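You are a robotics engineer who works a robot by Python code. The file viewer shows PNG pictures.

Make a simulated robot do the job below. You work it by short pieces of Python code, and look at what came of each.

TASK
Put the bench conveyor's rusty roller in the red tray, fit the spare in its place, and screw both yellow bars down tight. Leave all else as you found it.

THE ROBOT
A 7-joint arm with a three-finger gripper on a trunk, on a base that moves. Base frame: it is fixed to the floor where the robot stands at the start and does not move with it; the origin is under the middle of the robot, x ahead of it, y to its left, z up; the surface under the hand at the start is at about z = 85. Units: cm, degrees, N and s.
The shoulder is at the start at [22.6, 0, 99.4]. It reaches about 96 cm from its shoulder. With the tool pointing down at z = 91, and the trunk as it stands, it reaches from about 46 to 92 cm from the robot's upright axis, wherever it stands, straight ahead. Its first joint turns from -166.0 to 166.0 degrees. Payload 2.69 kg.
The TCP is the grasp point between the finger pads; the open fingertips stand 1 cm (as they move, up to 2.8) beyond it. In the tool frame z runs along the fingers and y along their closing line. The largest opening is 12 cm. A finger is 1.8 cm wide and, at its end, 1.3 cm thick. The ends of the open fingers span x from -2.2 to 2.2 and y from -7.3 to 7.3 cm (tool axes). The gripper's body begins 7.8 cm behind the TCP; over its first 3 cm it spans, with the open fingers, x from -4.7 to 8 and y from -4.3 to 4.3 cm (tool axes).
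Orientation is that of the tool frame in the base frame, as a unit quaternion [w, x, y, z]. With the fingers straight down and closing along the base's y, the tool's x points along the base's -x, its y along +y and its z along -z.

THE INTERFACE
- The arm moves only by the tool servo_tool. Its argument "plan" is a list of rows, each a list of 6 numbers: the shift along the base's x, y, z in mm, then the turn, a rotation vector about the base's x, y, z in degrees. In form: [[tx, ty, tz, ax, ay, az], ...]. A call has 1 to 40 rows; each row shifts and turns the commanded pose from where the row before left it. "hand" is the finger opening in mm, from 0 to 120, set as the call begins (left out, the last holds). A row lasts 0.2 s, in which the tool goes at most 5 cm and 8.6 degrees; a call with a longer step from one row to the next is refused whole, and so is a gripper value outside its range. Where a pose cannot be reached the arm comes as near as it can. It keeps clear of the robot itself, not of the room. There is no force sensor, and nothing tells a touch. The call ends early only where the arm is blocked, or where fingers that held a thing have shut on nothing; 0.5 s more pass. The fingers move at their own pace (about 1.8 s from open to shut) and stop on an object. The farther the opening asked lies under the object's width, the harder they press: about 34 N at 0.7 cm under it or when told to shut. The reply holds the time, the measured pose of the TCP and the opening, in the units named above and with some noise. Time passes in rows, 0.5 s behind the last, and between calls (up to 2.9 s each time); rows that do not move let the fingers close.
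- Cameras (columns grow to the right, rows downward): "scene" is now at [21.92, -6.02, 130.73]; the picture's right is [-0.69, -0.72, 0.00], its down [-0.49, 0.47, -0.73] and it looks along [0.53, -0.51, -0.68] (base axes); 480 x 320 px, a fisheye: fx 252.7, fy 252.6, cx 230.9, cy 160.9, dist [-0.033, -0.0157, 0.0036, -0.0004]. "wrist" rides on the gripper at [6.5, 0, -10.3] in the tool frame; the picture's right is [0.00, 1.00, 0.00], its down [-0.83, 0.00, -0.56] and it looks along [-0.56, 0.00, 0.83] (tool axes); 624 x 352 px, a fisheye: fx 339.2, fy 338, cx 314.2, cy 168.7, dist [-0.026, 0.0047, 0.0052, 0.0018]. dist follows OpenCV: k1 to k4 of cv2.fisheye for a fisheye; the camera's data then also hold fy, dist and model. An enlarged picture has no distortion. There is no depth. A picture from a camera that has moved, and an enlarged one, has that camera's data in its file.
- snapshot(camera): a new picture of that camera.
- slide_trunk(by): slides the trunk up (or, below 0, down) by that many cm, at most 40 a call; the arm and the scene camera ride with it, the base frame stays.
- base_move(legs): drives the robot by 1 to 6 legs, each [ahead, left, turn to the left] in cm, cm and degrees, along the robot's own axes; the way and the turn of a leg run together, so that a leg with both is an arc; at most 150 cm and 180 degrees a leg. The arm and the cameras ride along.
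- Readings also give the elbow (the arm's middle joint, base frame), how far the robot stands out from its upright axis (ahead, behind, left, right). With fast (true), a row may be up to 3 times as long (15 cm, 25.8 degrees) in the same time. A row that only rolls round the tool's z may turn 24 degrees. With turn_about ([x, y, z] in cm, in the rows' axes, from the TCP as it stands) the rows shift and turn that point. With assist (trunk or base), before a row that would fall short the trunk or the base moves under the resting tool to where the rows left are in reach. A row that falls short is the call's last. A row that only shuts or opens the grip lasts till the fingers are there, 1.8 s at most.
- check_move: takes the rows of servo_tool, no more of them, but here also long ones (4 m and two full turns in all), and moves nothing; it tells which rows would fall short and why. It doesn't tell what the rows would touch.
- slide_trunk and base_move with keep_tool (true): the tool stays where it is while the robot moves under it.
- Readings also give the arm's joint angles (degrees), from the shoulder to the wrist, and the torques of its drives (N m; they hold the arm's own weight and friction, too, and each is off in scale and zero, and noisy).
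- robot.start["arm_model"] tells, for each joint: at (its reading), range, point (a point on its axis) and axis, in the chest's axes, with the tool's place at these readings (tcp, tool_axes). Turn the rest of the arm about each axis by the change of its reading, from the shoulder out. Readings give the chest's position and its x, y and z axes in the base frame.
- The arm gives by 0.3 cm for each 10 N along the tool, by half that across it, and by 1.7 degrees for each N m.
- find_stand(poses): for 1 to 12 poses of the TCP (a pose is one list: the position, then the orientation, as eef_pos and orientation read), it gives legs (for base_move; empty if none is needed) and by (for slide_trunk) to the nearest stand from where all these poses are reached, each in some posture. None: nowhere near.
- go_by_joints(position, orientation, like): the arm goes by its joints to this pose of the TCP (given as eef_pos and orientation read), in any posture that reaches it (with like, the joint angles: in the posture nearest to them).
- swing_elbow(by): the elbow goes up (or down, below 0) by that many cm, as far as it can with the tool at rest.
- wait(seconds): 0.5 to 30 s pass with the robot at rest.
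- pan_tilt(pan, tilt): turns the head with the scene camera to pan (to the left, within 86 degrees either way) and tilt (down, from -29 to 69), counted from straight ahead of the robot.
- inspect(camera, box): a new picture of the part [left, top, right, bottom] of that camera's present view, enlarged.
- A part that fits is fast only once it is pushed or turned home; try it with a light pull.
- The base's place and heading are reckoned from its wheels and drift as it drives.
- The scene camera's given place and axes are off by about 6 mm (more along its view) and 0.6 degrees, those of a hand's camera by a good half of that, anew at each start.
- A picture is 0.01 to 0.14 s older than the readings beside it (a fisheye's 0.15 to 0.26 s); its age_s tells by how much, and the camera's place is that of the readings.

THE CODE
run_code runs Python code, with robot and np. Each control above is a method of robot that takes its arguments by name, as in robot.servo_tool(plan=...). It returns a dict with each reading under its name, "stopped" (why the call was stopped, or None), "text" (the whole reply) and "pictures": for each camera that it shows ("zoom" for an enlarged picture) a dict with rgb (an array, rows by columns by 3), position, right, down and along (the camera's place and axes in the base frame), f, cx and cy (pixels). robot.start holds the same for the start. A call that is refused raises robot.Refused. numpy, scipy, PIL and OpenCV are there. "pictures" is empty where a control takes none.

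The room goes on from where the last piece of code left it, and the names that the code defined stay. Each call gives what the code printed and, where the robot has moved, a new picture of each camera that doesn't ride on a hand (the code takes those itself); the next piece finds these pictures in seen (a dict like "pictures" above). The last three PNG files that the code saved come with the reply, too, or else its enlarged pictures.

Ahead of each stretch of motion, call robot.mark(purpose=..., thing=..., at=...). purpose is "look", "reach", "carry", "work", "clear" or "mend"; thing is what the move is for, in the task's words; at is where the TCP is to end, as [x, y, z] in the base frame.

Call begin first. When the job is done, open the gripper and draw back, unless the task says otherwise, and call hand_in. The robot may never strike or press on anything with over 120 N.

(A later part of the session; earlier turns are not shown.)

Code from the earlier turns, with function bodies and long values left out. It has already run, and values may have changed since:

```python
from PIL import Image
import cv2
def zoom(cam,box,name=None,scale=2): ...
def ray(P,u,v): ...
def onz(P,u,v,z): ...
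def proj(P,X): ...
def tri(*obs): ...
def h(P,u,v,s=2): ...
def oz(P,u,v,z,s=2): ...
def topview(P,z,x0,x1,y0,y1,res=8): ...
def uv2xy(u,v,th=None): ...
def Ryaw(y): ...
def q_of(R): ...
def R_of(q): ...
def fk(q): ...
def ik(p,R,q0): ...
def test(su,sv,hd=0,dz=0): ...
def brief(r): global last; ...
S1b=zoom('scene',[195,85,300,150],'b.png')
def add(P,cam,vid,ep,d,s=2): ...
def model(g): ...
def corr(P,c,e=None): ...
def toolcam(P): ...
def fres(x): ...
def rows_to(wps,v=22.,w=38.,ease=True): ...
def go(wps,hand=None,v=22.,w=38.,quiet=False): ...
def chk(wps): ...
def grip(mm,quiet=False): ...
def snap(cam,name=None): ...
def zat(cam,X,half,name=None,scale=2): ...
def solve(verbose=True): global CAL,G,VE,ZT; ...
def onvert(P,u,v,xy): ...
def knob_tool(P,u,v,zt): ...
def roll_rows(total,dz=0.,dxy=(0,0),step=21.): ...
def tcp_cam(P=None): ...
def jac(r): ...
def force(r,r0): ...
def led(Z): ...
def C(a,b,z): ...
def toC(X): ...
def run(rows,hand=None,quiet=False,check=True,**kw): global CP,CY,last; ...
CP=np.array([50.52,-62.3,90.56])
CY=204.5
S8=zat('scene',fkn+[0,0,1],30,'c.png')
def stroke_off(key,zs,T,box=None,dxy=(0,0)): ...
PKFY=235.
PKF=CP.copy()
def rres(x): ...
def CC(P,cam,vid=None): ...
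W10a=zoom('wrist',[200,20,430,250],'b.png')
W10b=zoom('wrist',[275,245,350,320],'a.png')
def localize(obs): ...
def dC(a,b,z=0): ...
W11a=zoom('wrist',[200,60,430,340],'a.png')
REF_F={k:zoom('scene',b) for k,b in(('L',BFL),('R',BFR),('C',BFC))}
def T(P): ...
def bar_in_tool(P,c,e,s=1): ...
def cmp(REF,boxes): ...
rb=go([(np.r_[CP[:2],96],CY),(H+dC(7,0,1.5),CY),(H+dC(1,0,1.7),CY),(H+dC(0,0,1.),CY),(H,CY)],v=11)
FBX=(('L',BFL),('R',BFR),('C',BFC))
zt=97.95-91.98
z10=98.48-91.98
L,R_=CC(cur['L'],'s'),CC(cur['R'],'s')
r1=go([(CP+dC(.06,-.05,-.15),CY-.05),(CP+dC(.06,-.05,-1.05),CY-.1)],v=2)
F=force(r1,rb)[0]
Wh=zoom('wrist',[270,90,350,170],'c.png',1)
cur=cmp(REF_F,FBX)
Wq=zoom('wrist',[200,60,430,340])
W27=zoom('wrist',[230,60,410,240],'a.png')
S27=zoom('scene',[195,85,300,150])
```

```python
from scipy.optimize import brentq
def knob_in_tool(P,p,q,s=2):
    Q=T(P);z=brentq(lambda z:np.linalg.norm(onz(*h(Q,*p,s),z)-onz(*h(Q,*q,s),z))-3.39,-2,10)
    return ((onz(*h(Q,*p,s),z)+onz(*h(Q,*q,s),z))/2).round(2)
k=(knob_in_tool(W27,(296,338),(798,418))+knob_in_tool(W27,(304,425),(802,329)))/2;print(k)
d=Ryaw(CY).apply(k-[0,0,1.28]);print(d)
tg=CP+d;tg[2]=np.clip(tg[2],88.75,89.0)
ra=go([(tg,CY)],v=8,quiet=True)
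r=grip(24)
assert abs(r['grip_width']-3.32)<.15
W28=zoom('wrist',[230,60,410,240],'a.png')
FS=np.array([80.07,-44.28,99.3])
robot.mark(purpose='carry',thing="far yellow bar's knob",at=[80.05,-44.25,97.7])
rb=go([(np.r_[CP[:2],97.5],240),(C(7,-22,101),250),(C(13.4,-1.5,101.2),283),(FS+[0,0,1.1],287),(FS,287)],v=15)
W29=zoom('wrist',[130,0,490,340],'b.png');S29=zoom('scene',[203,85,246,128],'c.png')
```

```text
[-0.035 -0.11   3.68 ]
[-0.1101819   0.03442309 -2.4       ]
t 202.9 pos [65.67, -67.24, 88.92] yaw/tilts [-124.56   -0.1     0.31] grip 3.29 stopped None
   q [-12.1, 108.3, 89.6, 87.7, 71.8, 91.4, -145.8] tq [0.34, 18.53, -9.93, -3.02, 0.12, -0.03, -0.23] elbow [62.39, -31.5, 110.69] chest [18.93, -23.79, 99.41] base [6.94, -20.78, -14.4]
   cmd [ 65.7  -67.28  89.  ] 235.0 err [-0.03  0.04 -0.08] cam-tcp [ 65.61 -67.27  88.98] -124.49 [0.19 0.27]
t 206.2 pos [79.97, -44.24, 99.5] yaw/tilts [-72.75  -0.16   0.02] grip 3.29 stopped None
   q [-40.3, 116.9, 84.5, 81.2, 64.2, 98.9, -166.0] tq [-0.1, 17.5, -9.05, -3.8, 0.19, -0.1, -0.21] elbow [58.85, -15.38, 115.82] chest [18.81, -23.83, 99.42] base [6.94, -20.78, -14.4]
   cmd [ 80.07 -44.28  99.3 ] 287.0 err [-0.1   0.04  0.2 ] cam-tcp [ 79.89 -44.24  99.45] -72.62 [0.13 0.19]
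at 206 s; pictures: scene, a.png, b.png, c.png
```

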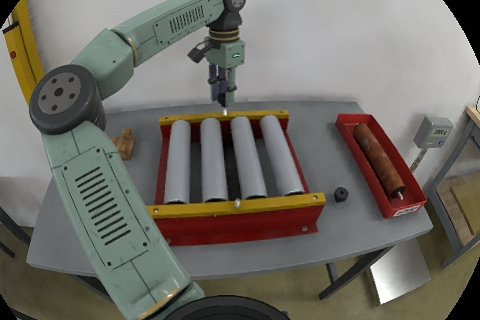

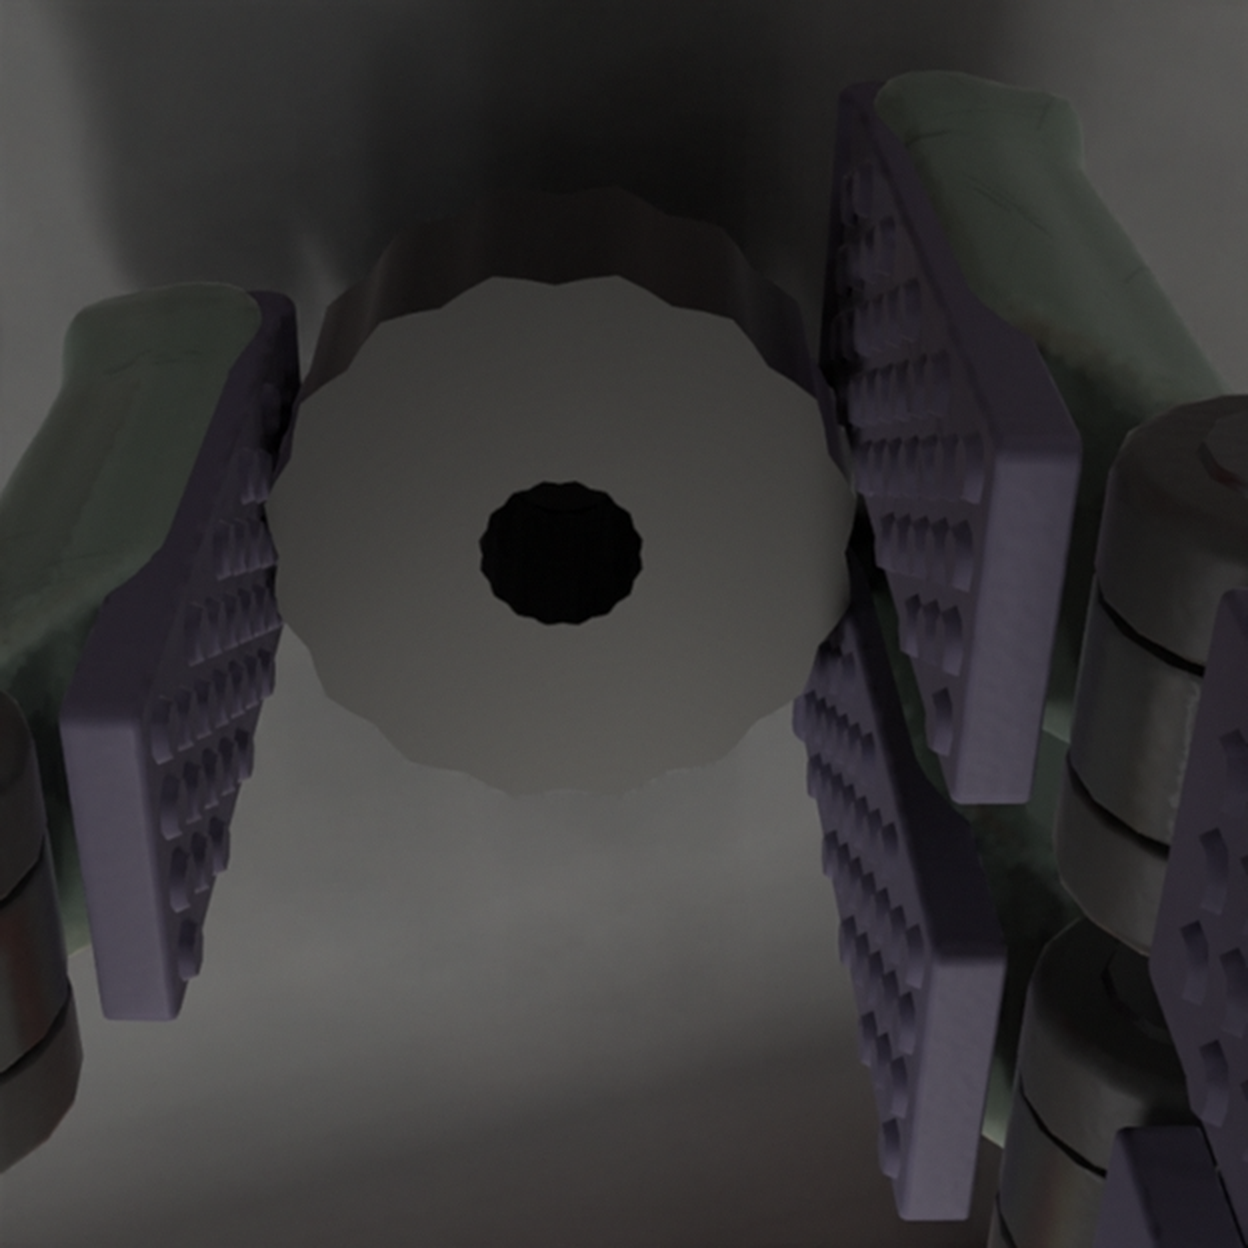

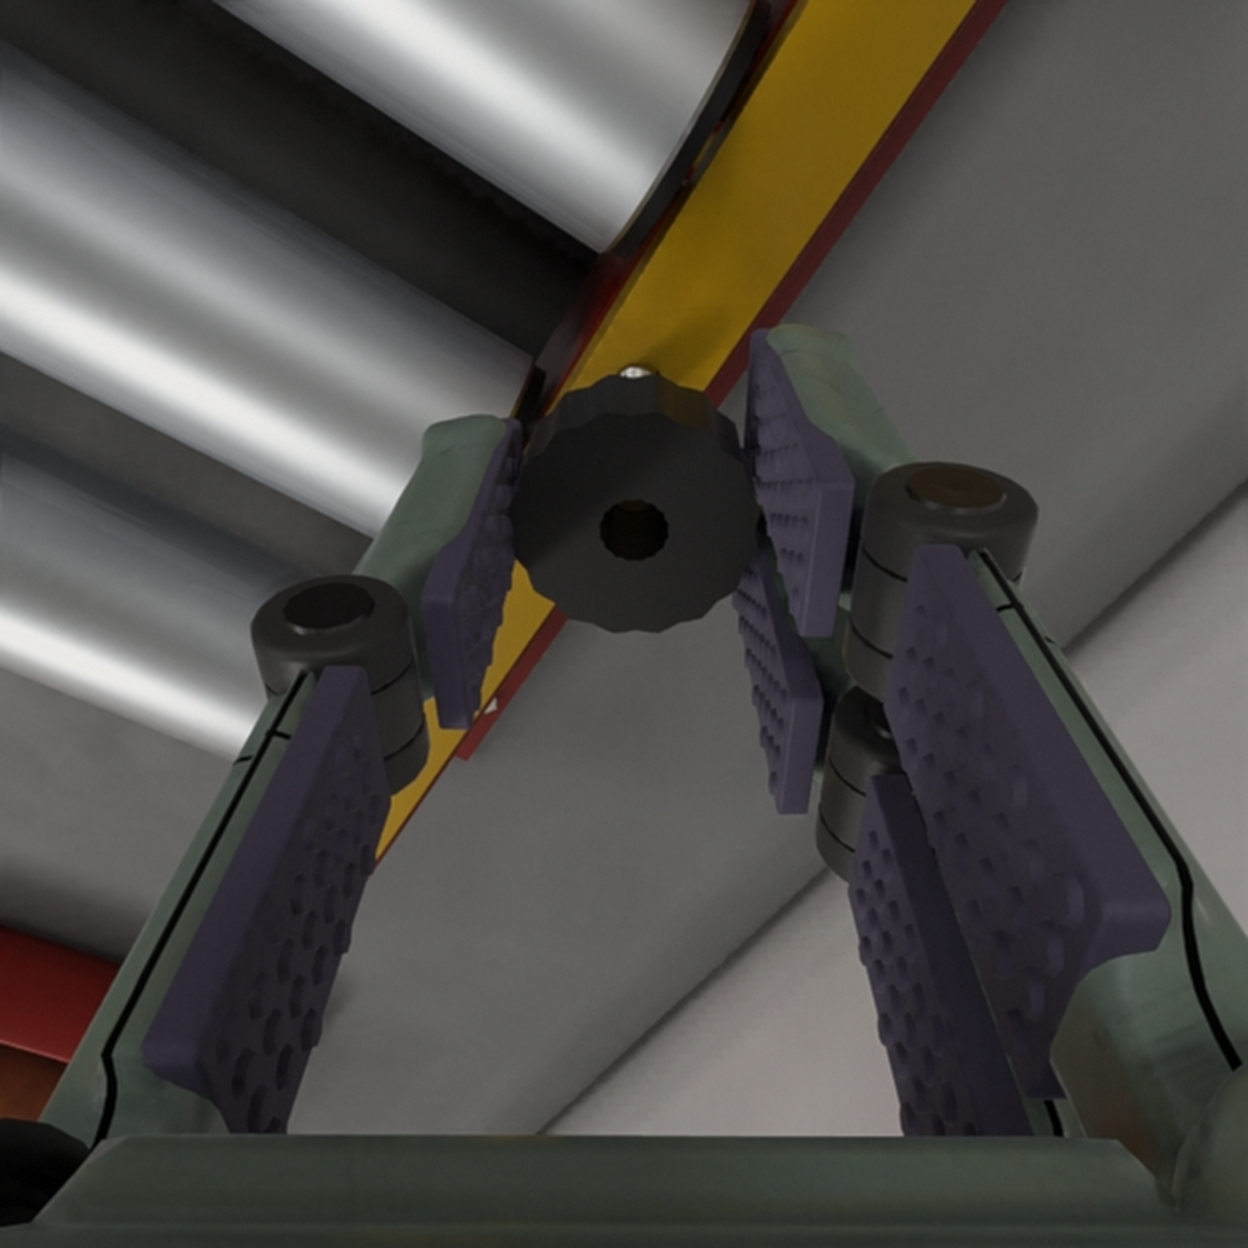

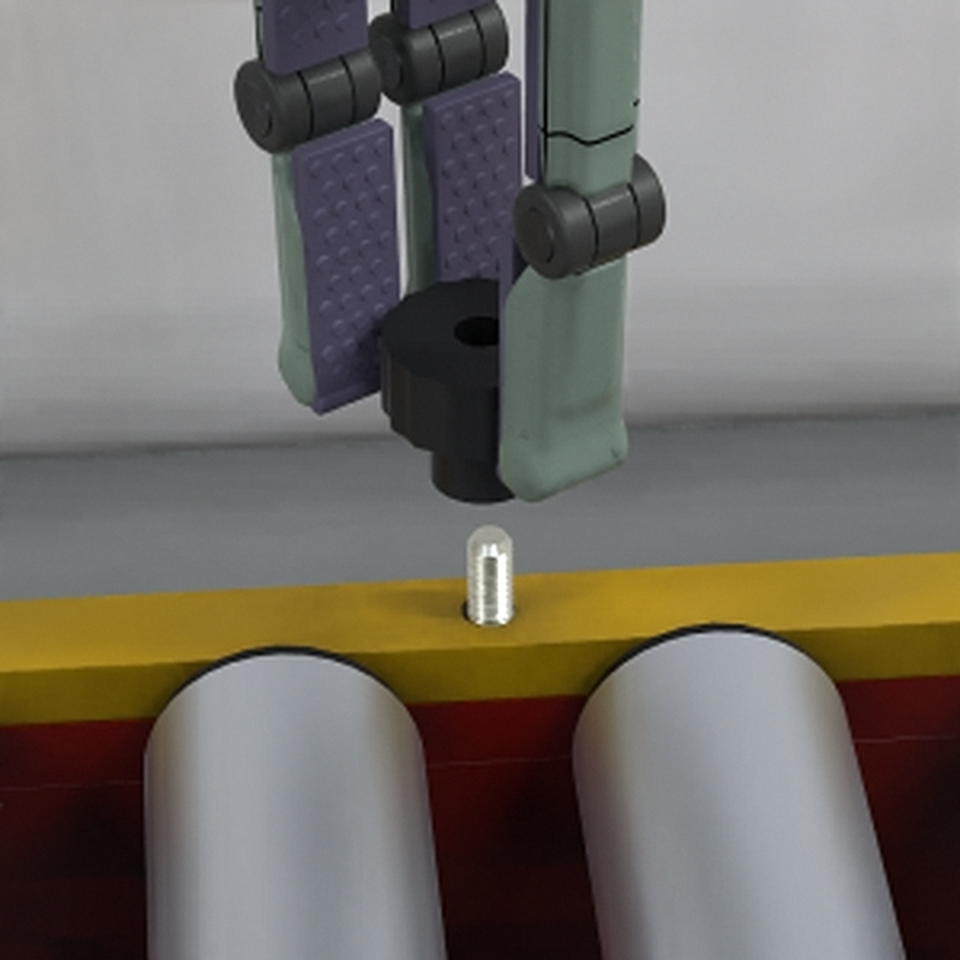

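```python
Wz=zoom('wrist',[280,50,340,110],'a.png')
k=(knob_in_tool(W28,(265,502),(851,598))+knob_in_tool(W28,(274,604),(857,494)))/2;print('knob in tool',k)
st=onz(*h(T(W29),634,382),99.47-93.18);print('stud in tool',st.round(2))
QS=CC(S29,'s');zk=99.47-k[2]
a=toC(onz(*h(QS,480,331),zk));b=toC(onz(*h(QS,489,535),G['zs']));print('scene knob',a,'stud',b,a-b)
e=[onz(*h(T(W29),*p),99.47-91.98) for p in[(1006,2),(724,400),(562,620)]];print(np.round(e,2))
dv=(e[0]-e[1])[:2];dv/=np.linalg.norm(dv);n=np.array([-dv[1],dv[0]]);print('rail edge dist from knob',n@(e[1][:2]-k[:2]))
```

```text
knob in tool [ 0.04 -0.01  1.15]
stud in tool [ 0.21 -0.05  6.29]
scene knob [14.62  0.   98.32] stud [13.74 -0.04 94.82] [0.88 0.04 3.5 ]
[[ 5.85  5.72  7.49]
 [-0.58  1.67  7.49]
 [-5.71 -1.69  7.49]]
rail edge dist from knob 1.7539243692690363
at 206 s; pictures: a.png
```

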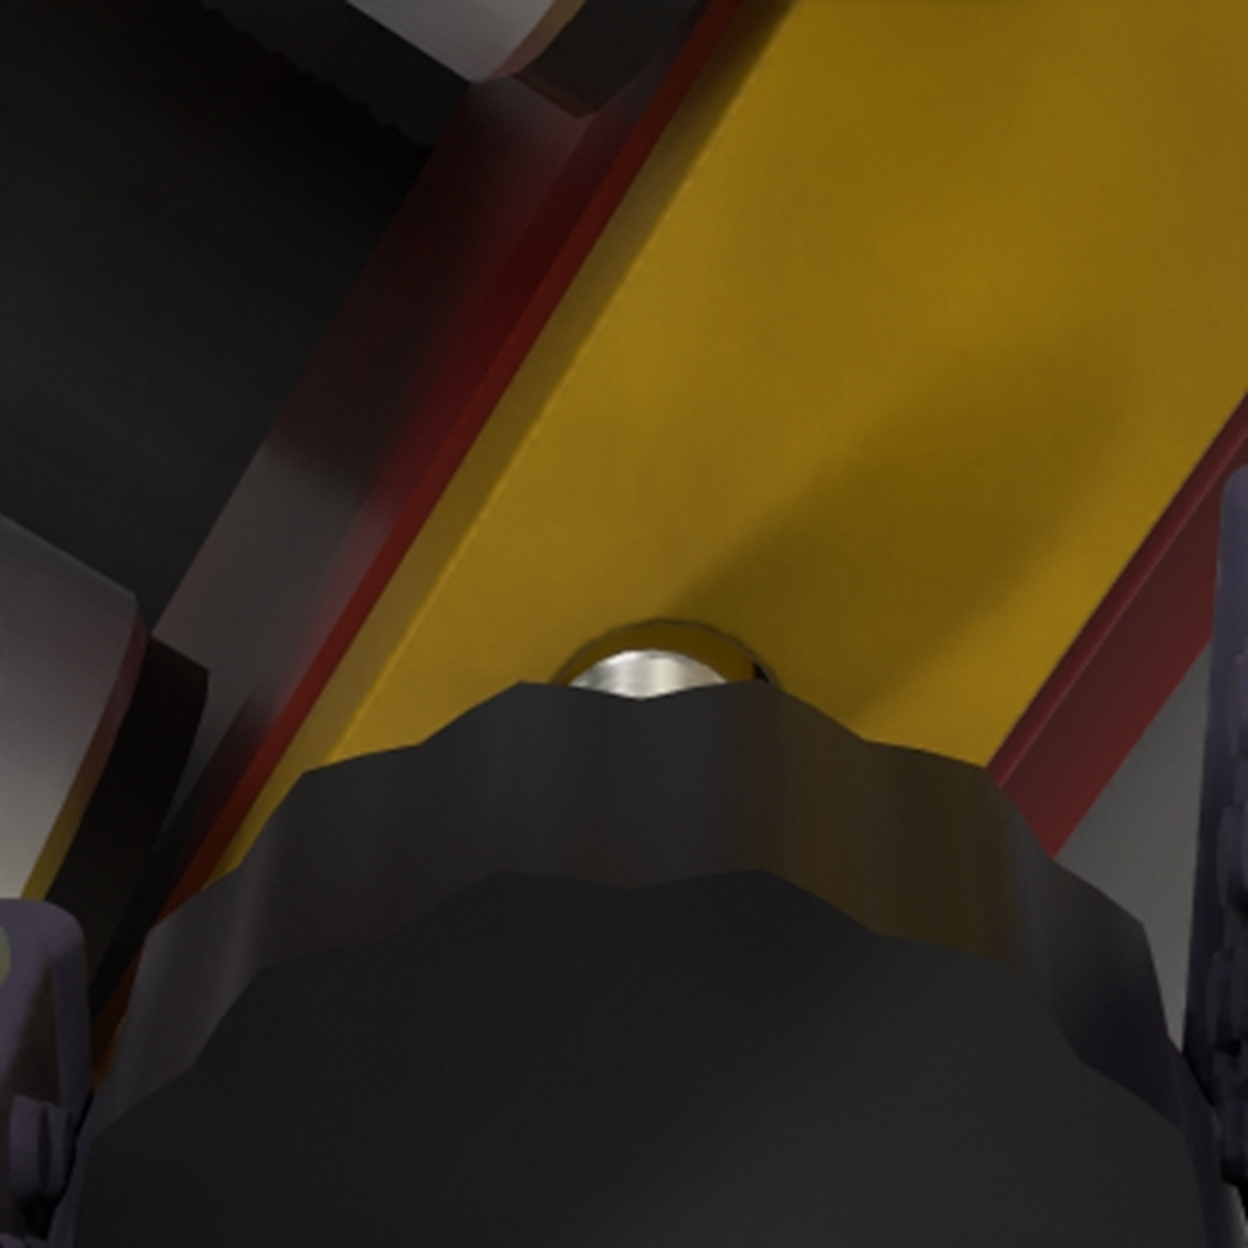

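```python
W29=zoom('wrist',[130,0,490,340],'b.png');S29=zoom('scene',[203,85,246,128],'c.png');print(tcp_cam())
```

```text
(array([ 79.89290227, -44.24110203,  99.45396927]), np.float64(-72.61720298795433), array([0.12817582, 0.18561369]))
at 206 s; pictures: b.png, c.png
```

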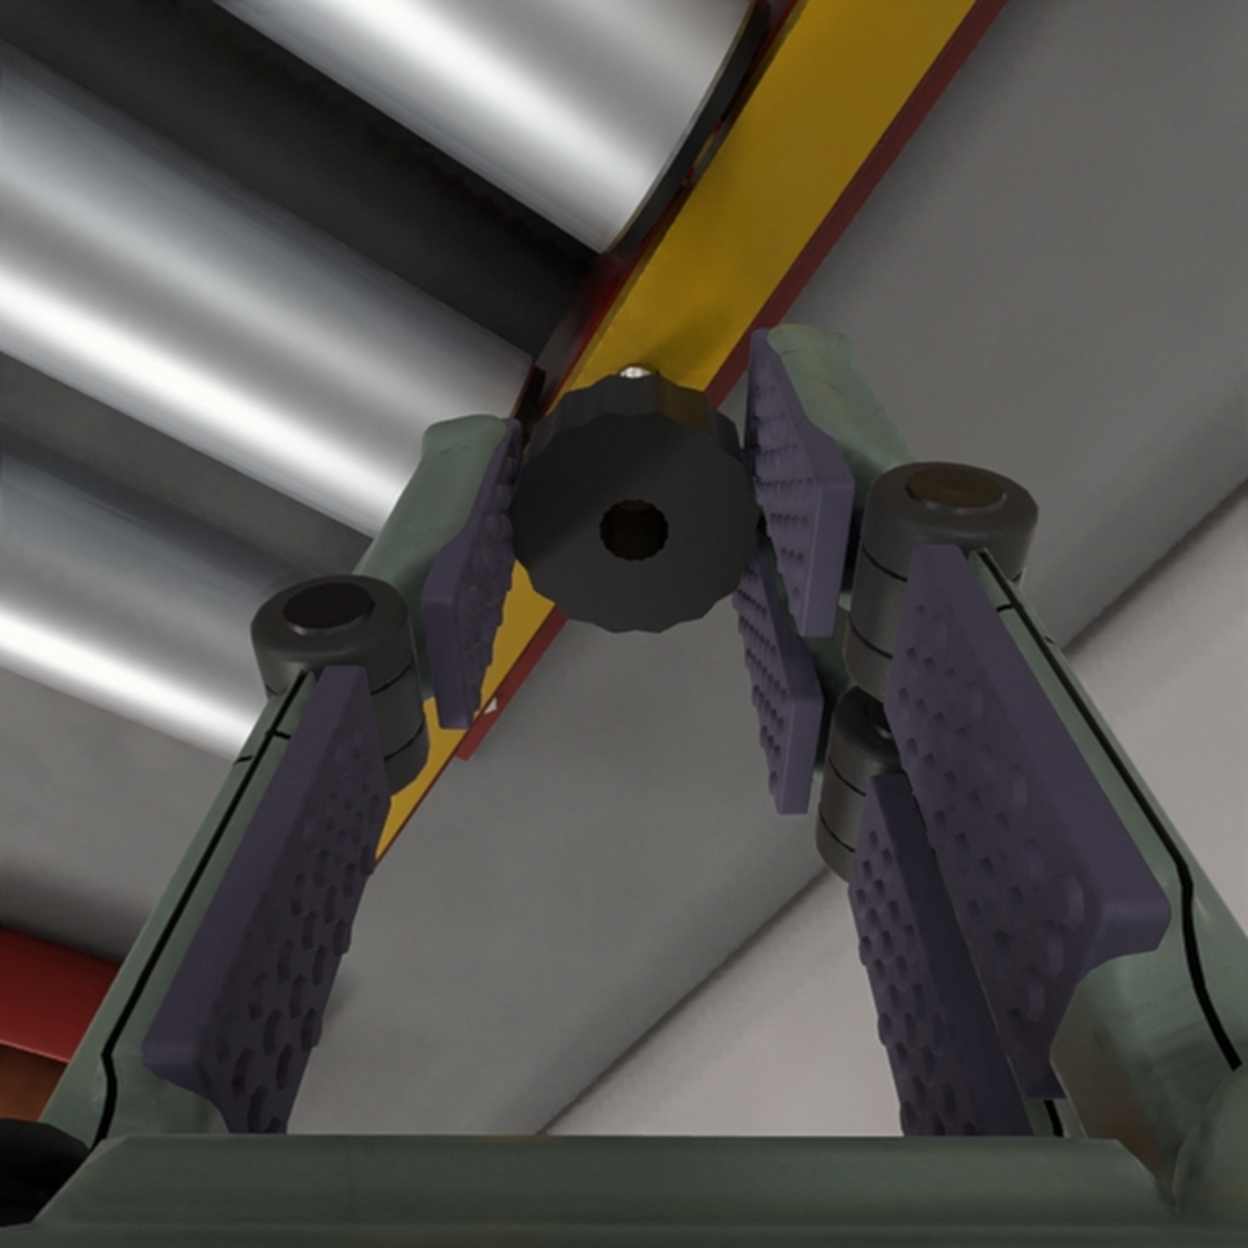

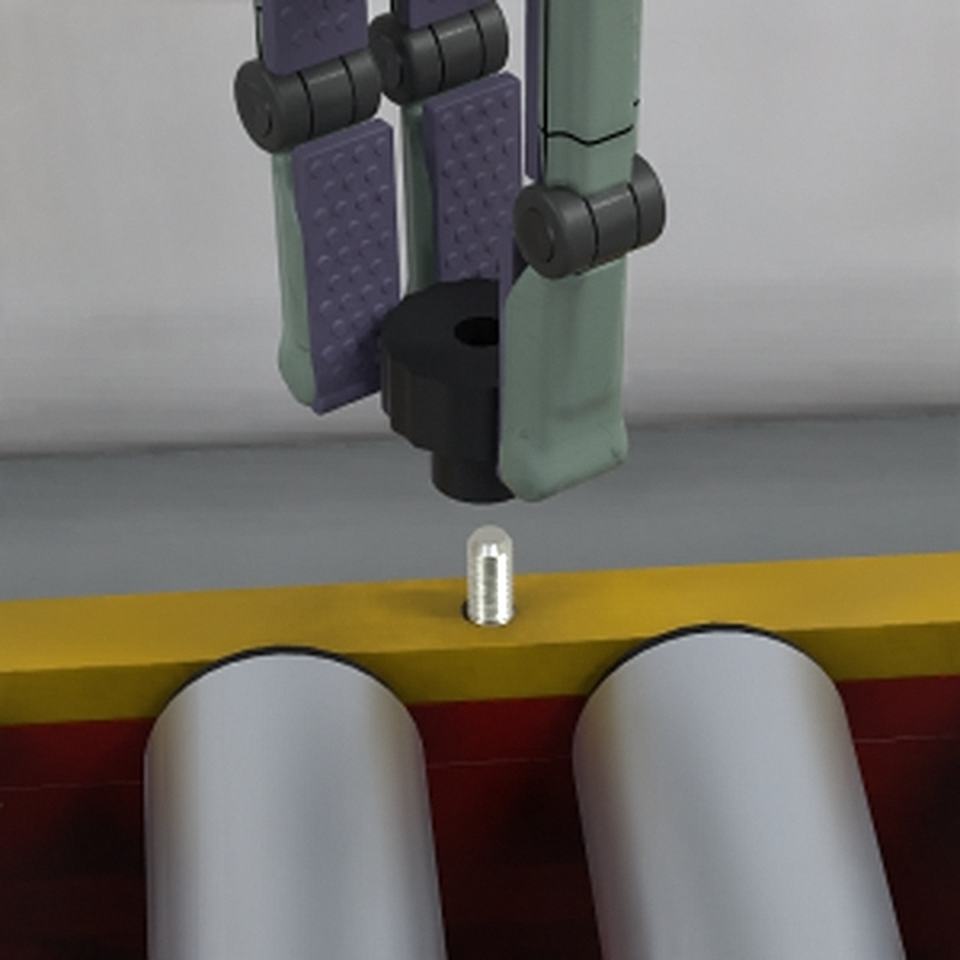

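```python
rb=robot.wait(seconds=.5);brief(rb)
W29=zoom('wrist',[230,0,410,180],'b.png');S29=zoom('scene',[203,85,246,128],'c.png');print(tcp_cam())
```

```text
t 206.7 pos [79.94, -44.24, 99.52] yaw/tilts [-72.85  -0.23   0.12] grip 3.29 stopped None
   q [-40.3, 116.9, 84.4, 81.2, 64.1, 98.9, -166.0] tq [0.35, 17.87, -9.06, -4.09, 0.09, 0.01, -0.22] elbow [58.85, -15.38, 115.82] chest [18.8, -23.82, 99.42] base [6.94, -20.78, -14.4]
(array([ 79.86117158, -44.24954754,  99.47747385]), np.float64(-72.71164530362468), array([0.11875983, 0.1586417 ]))
at 207 s; pictures: scene, b.png, c.png
```

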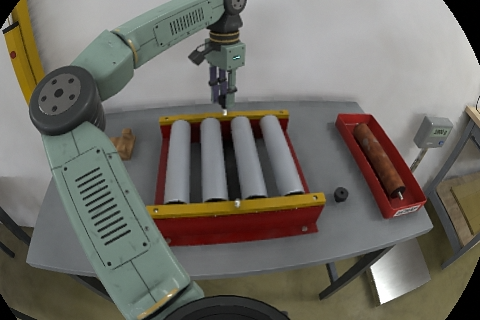

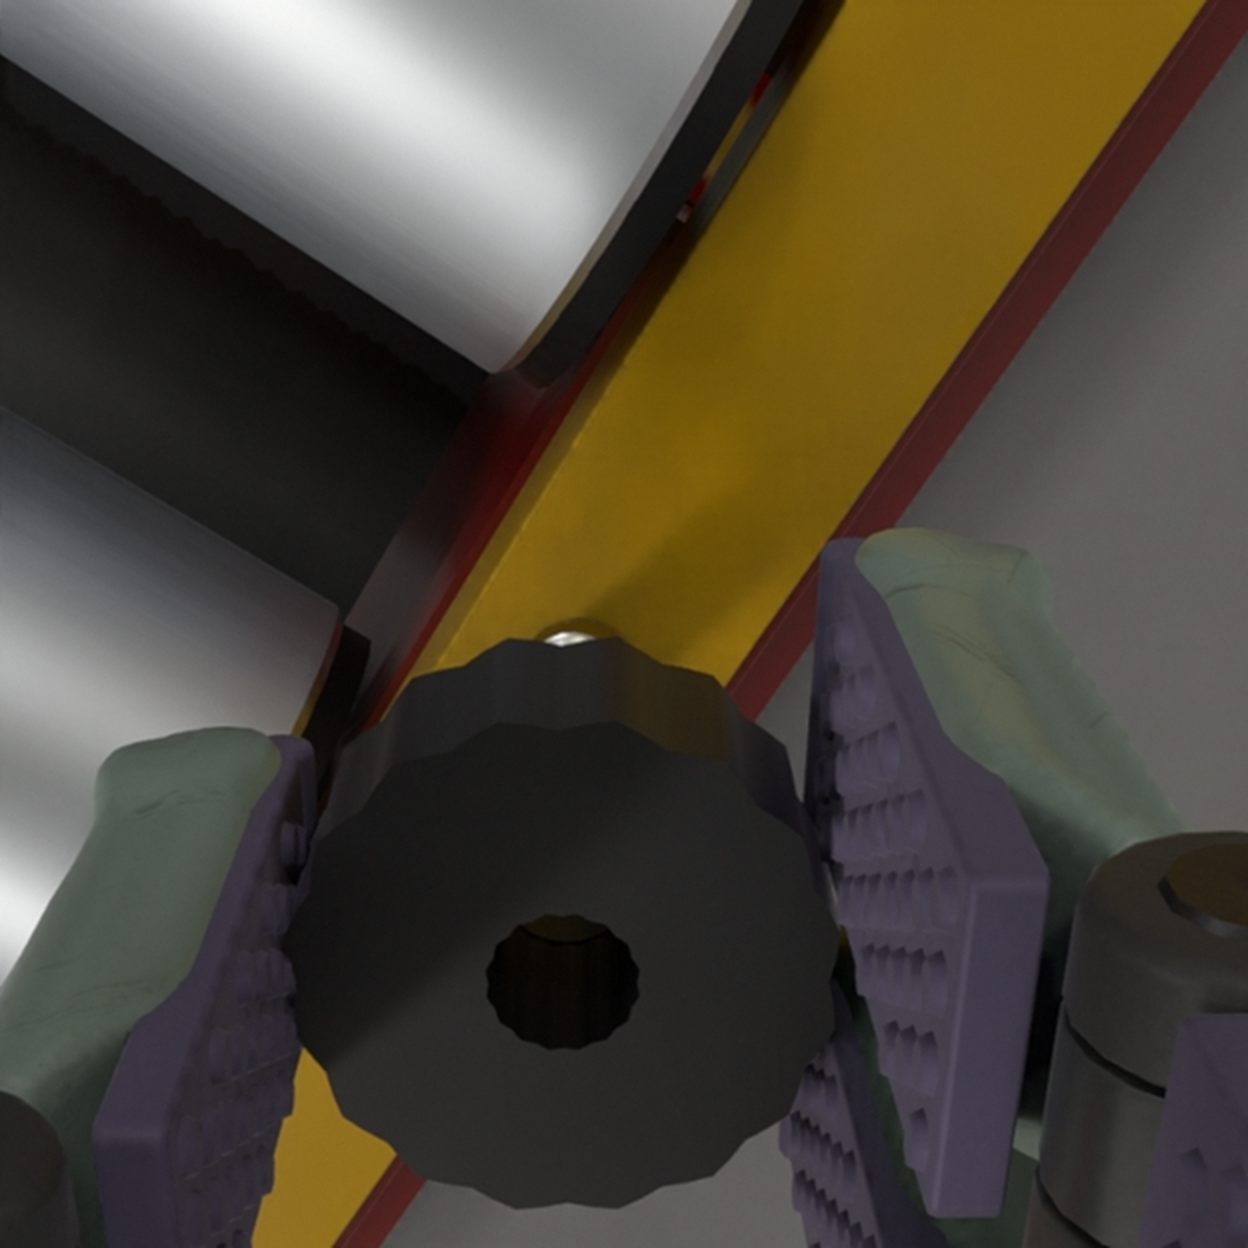

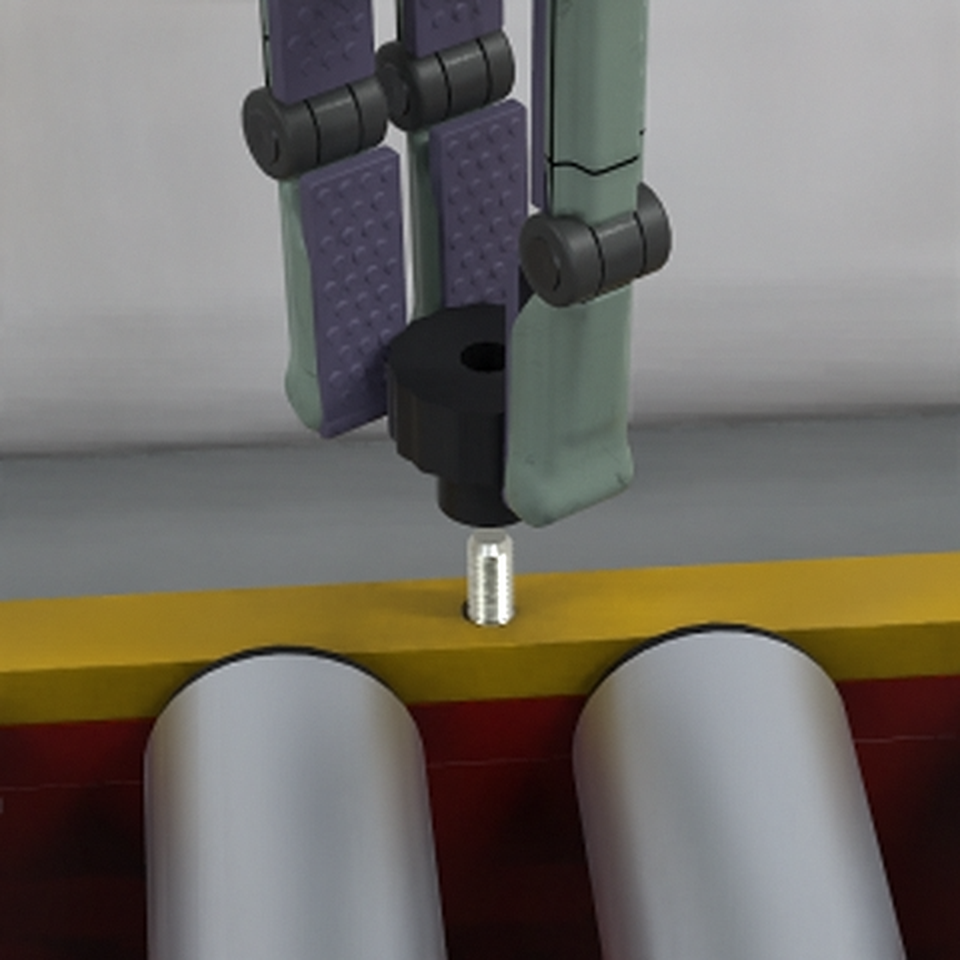

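```python
zt=99.48
st=onz(*h(T(W29),569,632),zt-93.18);print('stud near edge in tool',st.round(2),'centre x',st[0]-.39)
QS=CC(S29,'s');zk=zt-k[2]
a=toC(onz(*h(QS,487,356),zk));b=toC(onz(*h(QS,490,535),G['zs']));print('scene knob',a,'stud',b,a-b)
def line_d(P,p,q,z):
    a,b=onz(*h(T(P),*p),z),onz(*h(T(P),*q),z);dv=(a-b)[:2];dv/=np.linalg.norm(dv);n=np.array([-dv[1],dv[0]]);return n@(a[:2]-k[:2]),n
d1,n=line_d(W29,(1203,3),(727,686),zt-93.18);d2,_=line_d(W29,(660,304),(441,660),zt-93.18);print('bar edges',d1,d2,'mid',(d1+d2)/2,'w',d1-d2)
print('rail',line_d(W29,(1213,5),(736,697),zt-91.98)[0]-1.47)
```

```text
stud near edge in tool [0.4 0.  6.3] centre x 0.007995602965556459
scene knob [13.83 -0.04 98.33] stud [13.74 -0.05 94.82] [0.09 0.01 3.51]
bar edges 1.1456190180628885 -0.9300200047024171 mid 0.10779950668023569 w 2.0756390227653054
rail 0.11518588042334099
at 207 s; pictures: none, as the robot has not moved
```

```python
r1=go([(CP+dC(.02,0,-1.3),CY)],v=2.5);F=force(r1,rb)[0];print(F)
if r1['eef_pos'][2]-CP[2]<.42 and F[2]>-7:
    r2=go([(np.r_[CP[:2],97.3],CY)],v=2.5);print(force(r2,rb))
S30=zoom('scene',[203,85,246,128],'a.png',1);W30=zoom('wrist',[230,60,410,240],'b.png',1)
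```

```text
t 207.9 pos [80.04, -44.19, 98.15] yaw/tilts [-72.85  -0.16   0.02] grip 3.29 stopped None
   q [-40.7, 116.0, 85.1, 82.5, 64.7, 97.6, -166.4] tq [0.22, 17.64, -9.02, -4.2, 0.13, 0.0, -0.2] elbow [59.41, -15.37, 115.54] chest [18.81, -23.82, 99.42] base [6.94, -20.78, -14.4]
   cmd [ 80.09 -44.29  98.  ] 287.0 err [-0.05  0.1   0.15] cam-tcp [ 80.12 -44.14  98.18] -72.71 [0.15 0.05]
[ 0.4  0.  -0.3]
t 208.9 pos [79.96, -44.2, 97.56] yaw/tilts [-72.91  -0.09  -0.07] grip 3.29 stopped None
   q [-40.9, 115.6, 85.4, 83.0, 65.0, 97.0, -166.5] tq [-1.51, 17.38, -7.75, -2.8, 0.14, 0.93, -0.28] elbow [59.11, -15.31, 115.29] chest [18.8, -23.84, 99.43] base [6.94, -20.78, -14.4]
   cmd [ 80.09 -44.29  97.3 ] 287.0 err [-0.13  0.09  0.26] cam-tcp [ 80.14 -44.21  97.58] -72.68 [ 0.1  -0.02]
(array([-3.7,  4.4, -1.6]), array([-0.24,  0.15, -0.05,  0.52,  0.26, -0.42, -0.06]))
at 209 s; pictures: scene, a.png, b.png
```

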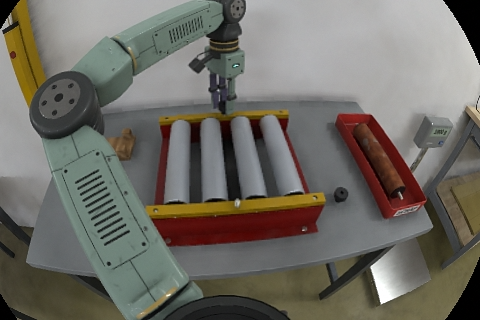

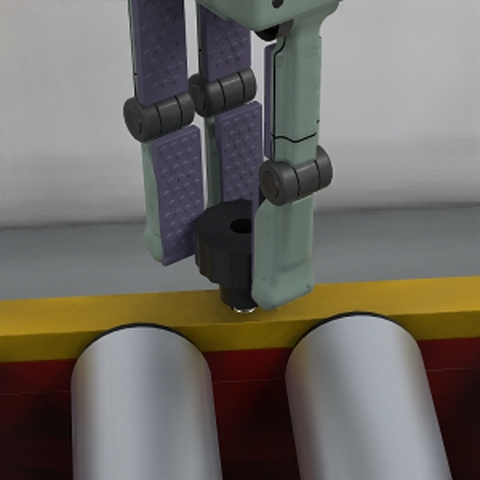

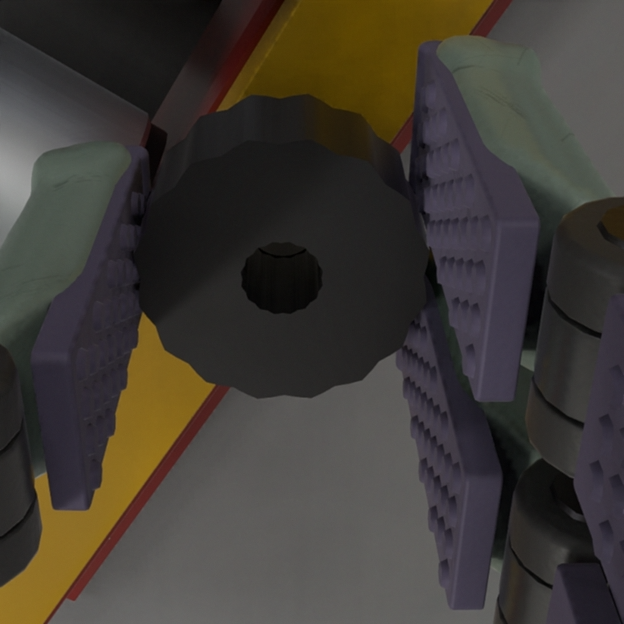

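```python
robot.mark(purpose='work',thing="far yellow bar's knob",at=[80.1,-44.3,97.1])
BK=[203,85,246,128]
r=run([[0,0,0,0,0,-3.]]+roll_rows(-332,dz=-.08,dxy=(.02,-.03)));on={'f':335.}
Sa=zoom('scene',BK);Wa_=zoom('wrist',[230,60,410,240],'b.png',1)
Image.fromarray(np.hstack([S8['rgb'],Sa['rgb']])).resize((1920,960),Image.LANCZOS).save('a.png')
```

```text
t 213.1 pos [80.05, -44.34, 97.51] yaw/tilts [-47.65   0.06   0.15] grip 3.29 stopped None
   q [-38.6, 105.1, 74.3, 82.9, 76.3, 107.1, 164.6] tq [-1.36, 18.58, -9.19, -2.46, 0.85, 0.49, -0.2] elbow [61.57, -15.3, 109.68] chest [18.79, -23.84, 99.47] base [6.94, -20.78, -14.4]
   cmd [ 80.11 -44.32  97.22] -48.0 err [-0.06 -0.02  0.29] cam-tcp [ 80.09 -44.23  97.49] -47.29 [-0.17  0.19]
at 213 s; pictures: scene, b.png, a.png
```

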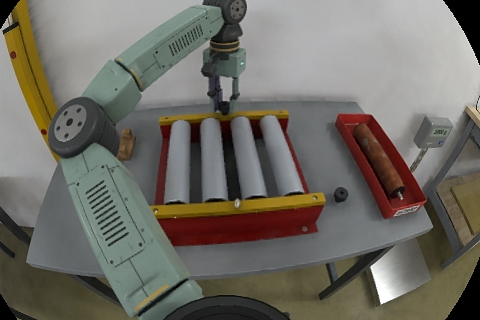

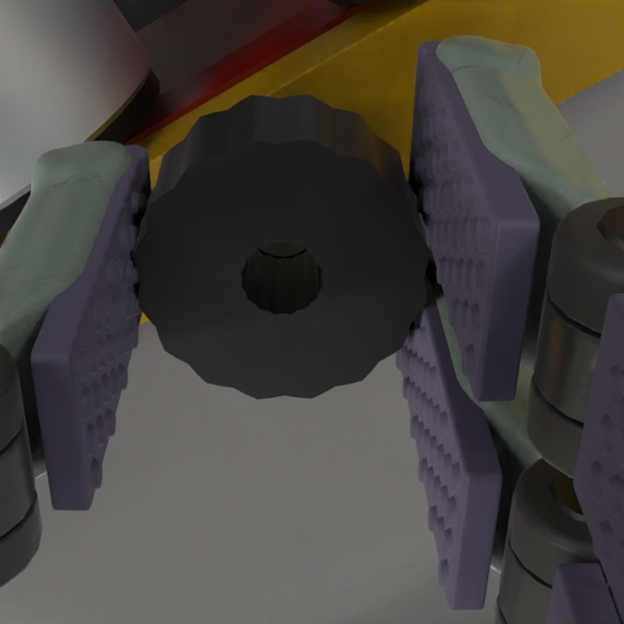

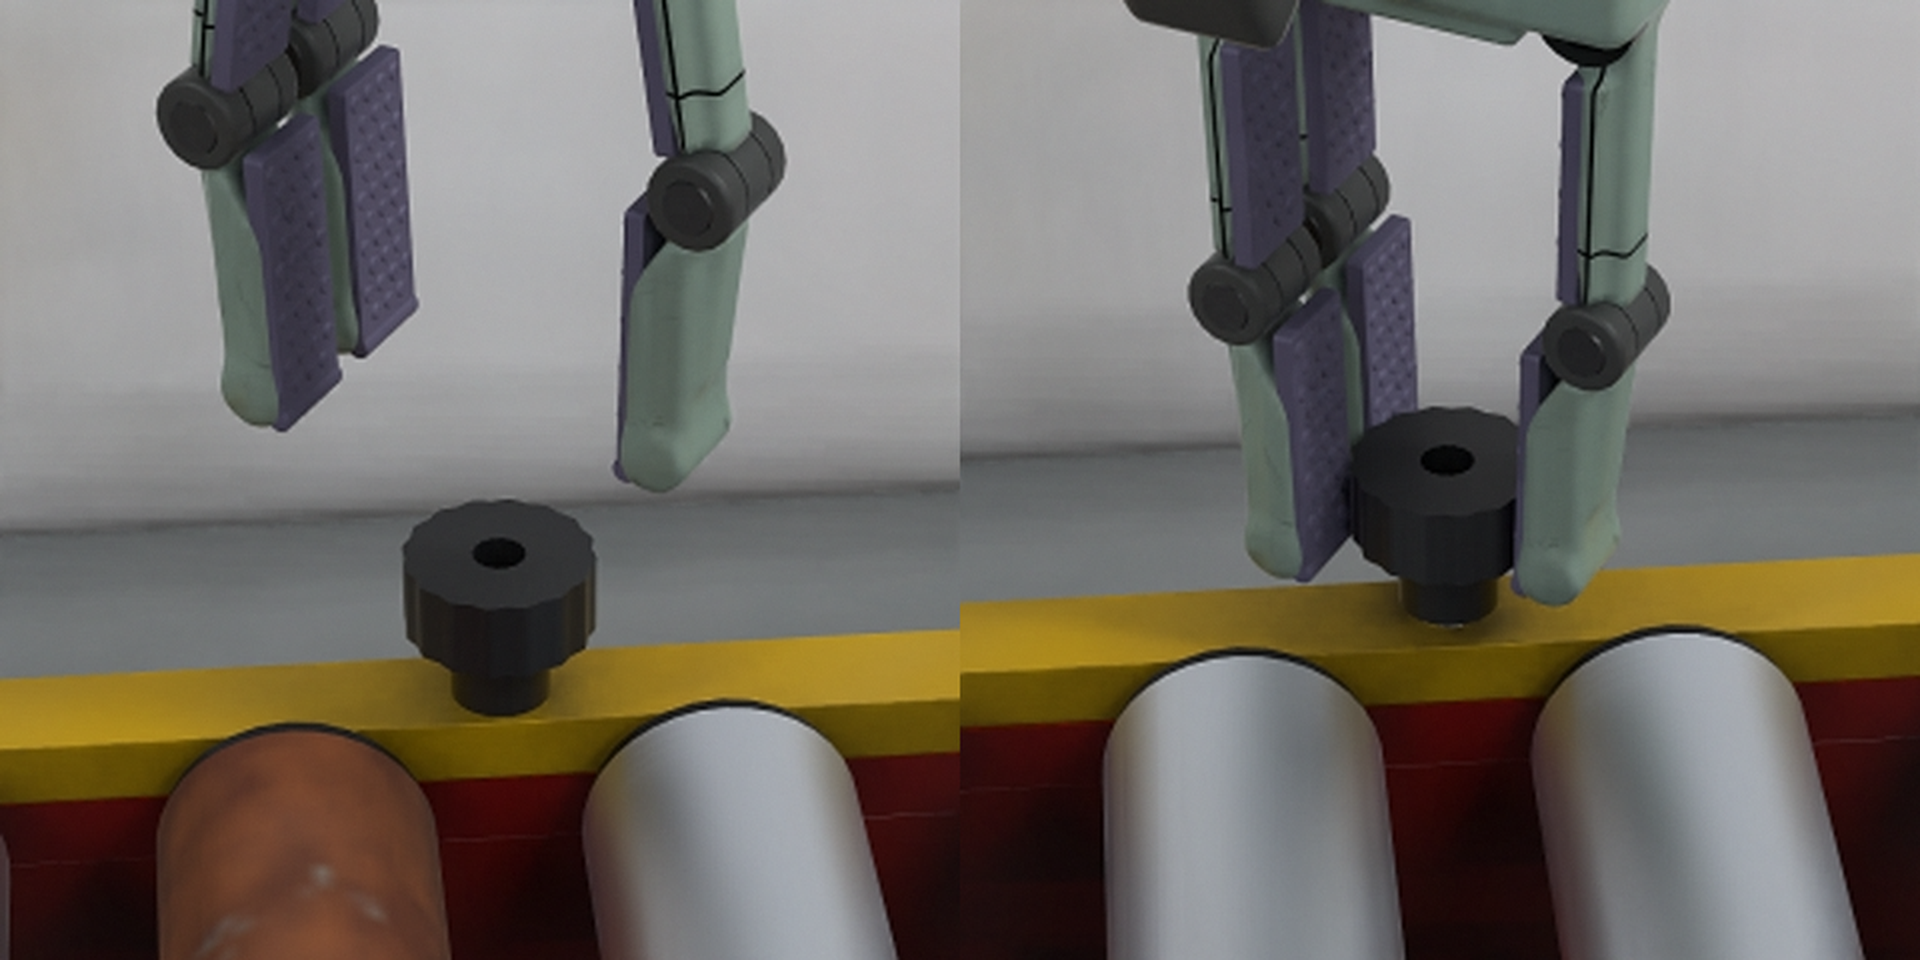

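```python
def tm(A,B,c,hw,hh,guess,sr=22):
    a=cv2.cvtColor(A['rgb'],cv2.COLOR_RGB2GRAY).astype(np.float32);b=cv2.cvtColor(B['rgb'],cv2.COLOR_RGB2GRAY).astype(np.float32)
    t=a[c[1]-hh:c[1]+hh+1,c[0]-hw:c[0]+hw+1];x0,y0=guess[0]-hw-sr,guess[1]-hh-sr
    m=cv2.matchTemplate(b[y0:guess[1]+hh+sr+1,x0:guess[0]+hw+sr+1],t,cv2.TM_CCOEFF_NORMED);j,i=np.unravel_index(m.argmax(),m.shape)
    sub=lambda p,q,r_:(p-r_)/(2*(p-2*q+r_))
    return np.array([x0+hw+i+sub(*m[j,i-1:i+2])-c[0],y0+hh+j+sub(*m[j-1:j+2,i])-c[1]]),float(m.max())
def gapF(S):
    a,s1=tm(S8,S,(249,276),22,14,(244,233));b,s2=tm(S8,S,(364,360),50,18,(358,322));return round(-(a-b)[1]/24.5,3),round(s1,2),round(s2,2)
print(gapF(Sa))
def stroke_on(key,zs,Tb,T,dz=-.16):
    r1=run([[0.]*6]+roll_rows(Tb,dz=zs-CP[2]),hand=46,quiet=True);f=tcp_cam()[0]
    r2=grip(24,quiet=True);a=tcp_cam()[0];W_a=zoom('wrist',[230,60,410,240])
    r3=run(roll_rows(-T,dz=dz),quiet=True);b=tcp_cam()[0];on[key]+=T;W_b=zoom('wrist',[230,60,410,240])
    Image.fromarray(np.hstack([W_a['rgb'],W_b['rgb']])).save('b.png')
    print(on[key],'free',f.round(2),'start',a.round(2),'end',b.round(2),'grip',r2['grip_width'],r3['grip_width'],'tq',r3['joint torques'],'q7',r2['joint angles'][6],r3['joint angles'][6]);return W_a,W_b
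for zs in(97.38,97.27):
    stroke_on('f',zs,335,335);Sa=zoom('scene',BK,'a.png');print('gap',gapF(Sa))
```

```text
(np.float64(0.382), 0.94, 0.98)
670.0 free [ 80.08 -44.11  97.59] start [ 80.05 -44.26  97.66] end [ 80.03 -44.22  97.5 ] grip 3.32 3.32 tq [-1.1, 17.92, -8.19, -2.5, 0.43, 0.69, -0.18] q7 -165.1 165.0
gap (np.float64(0.265), 0.96, 0.97)
1005.0 free [ 79.97 -44.13  97.32] start [ 79.93 -44.15  97.33] end [ 79.99 -44.26  97.3 ] grip 3.29 3.29 tq [0.47, 18.66, -9.79, -2.64, 0.72, -0.46, -0.21] q7 -166.7 165.0
gap (np.float64(0.147), 0.96, 0.97)
at 233 s; pictures: scene, b.png, a.png
```

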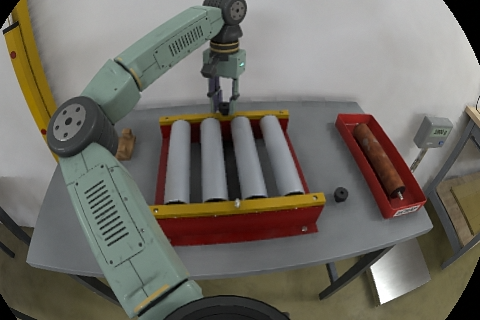

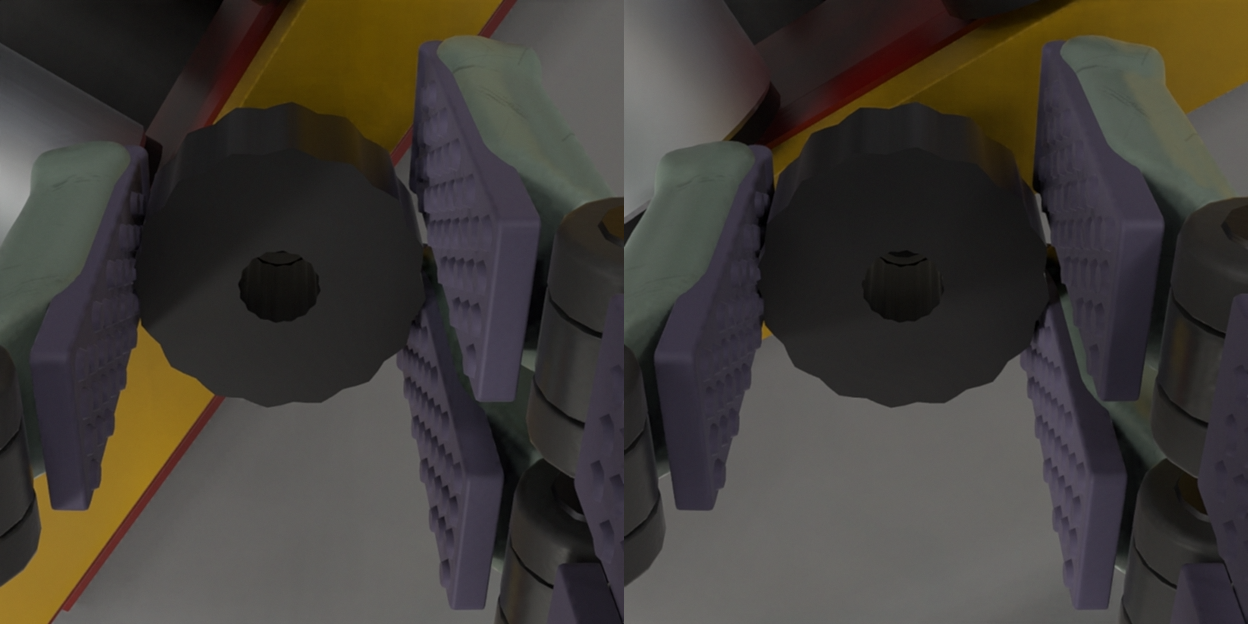

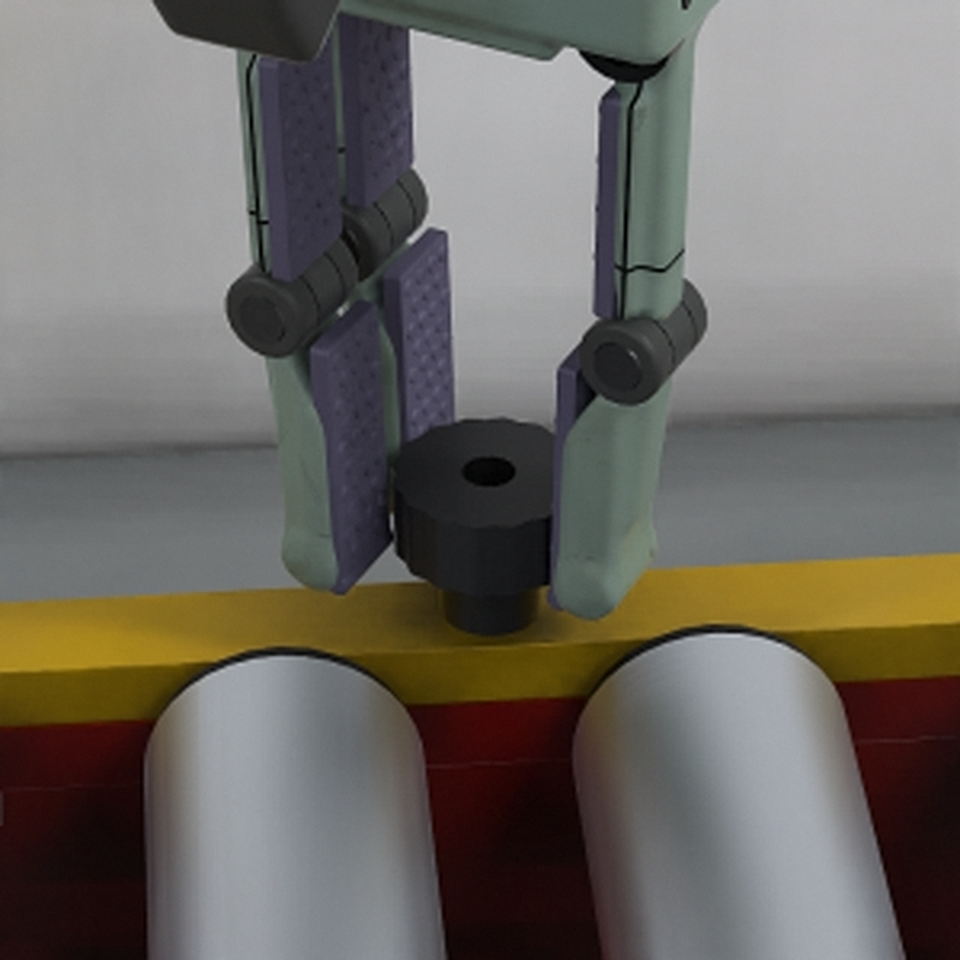

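```python
stroke_on('f',97.15,335,335,dz=-.12);Sa=zoom('scene',BK);print('gap',gapF(Sa))
assert abs(last['joint torques'][6]+.23)<.2
WA,WB=stroke_on('f',97.05,180,70,dz=-.03);Sa=zoom('scene',BK,'a.png',1)
```

```text
1340.0 free [ 80.02 -44.14  97.38] start [ 79.97 -44.15  97.37] end [ 79.91 -44.31  97.13] grip 3.28 3.28 tq [-0.99, 18.79, -9.42, -2.54, 0.6, 0.49, -0.21] q7 -165.6 164.9
gap (np.float64(0.029), 0.95, 0.98)
1410.0 free [ 79.98 -44.21  97.21] start [ 79.99 -44.17  97.22] end [ 80.2  -44.17  97.26] grip 3.34 3.34 tq [0.76, 17.75, -9.53, -1.75, -0.64, 0.69, -0.19] q7 -12.1 56.2
at 248 s; pictures: scene, b.png, a.png
```

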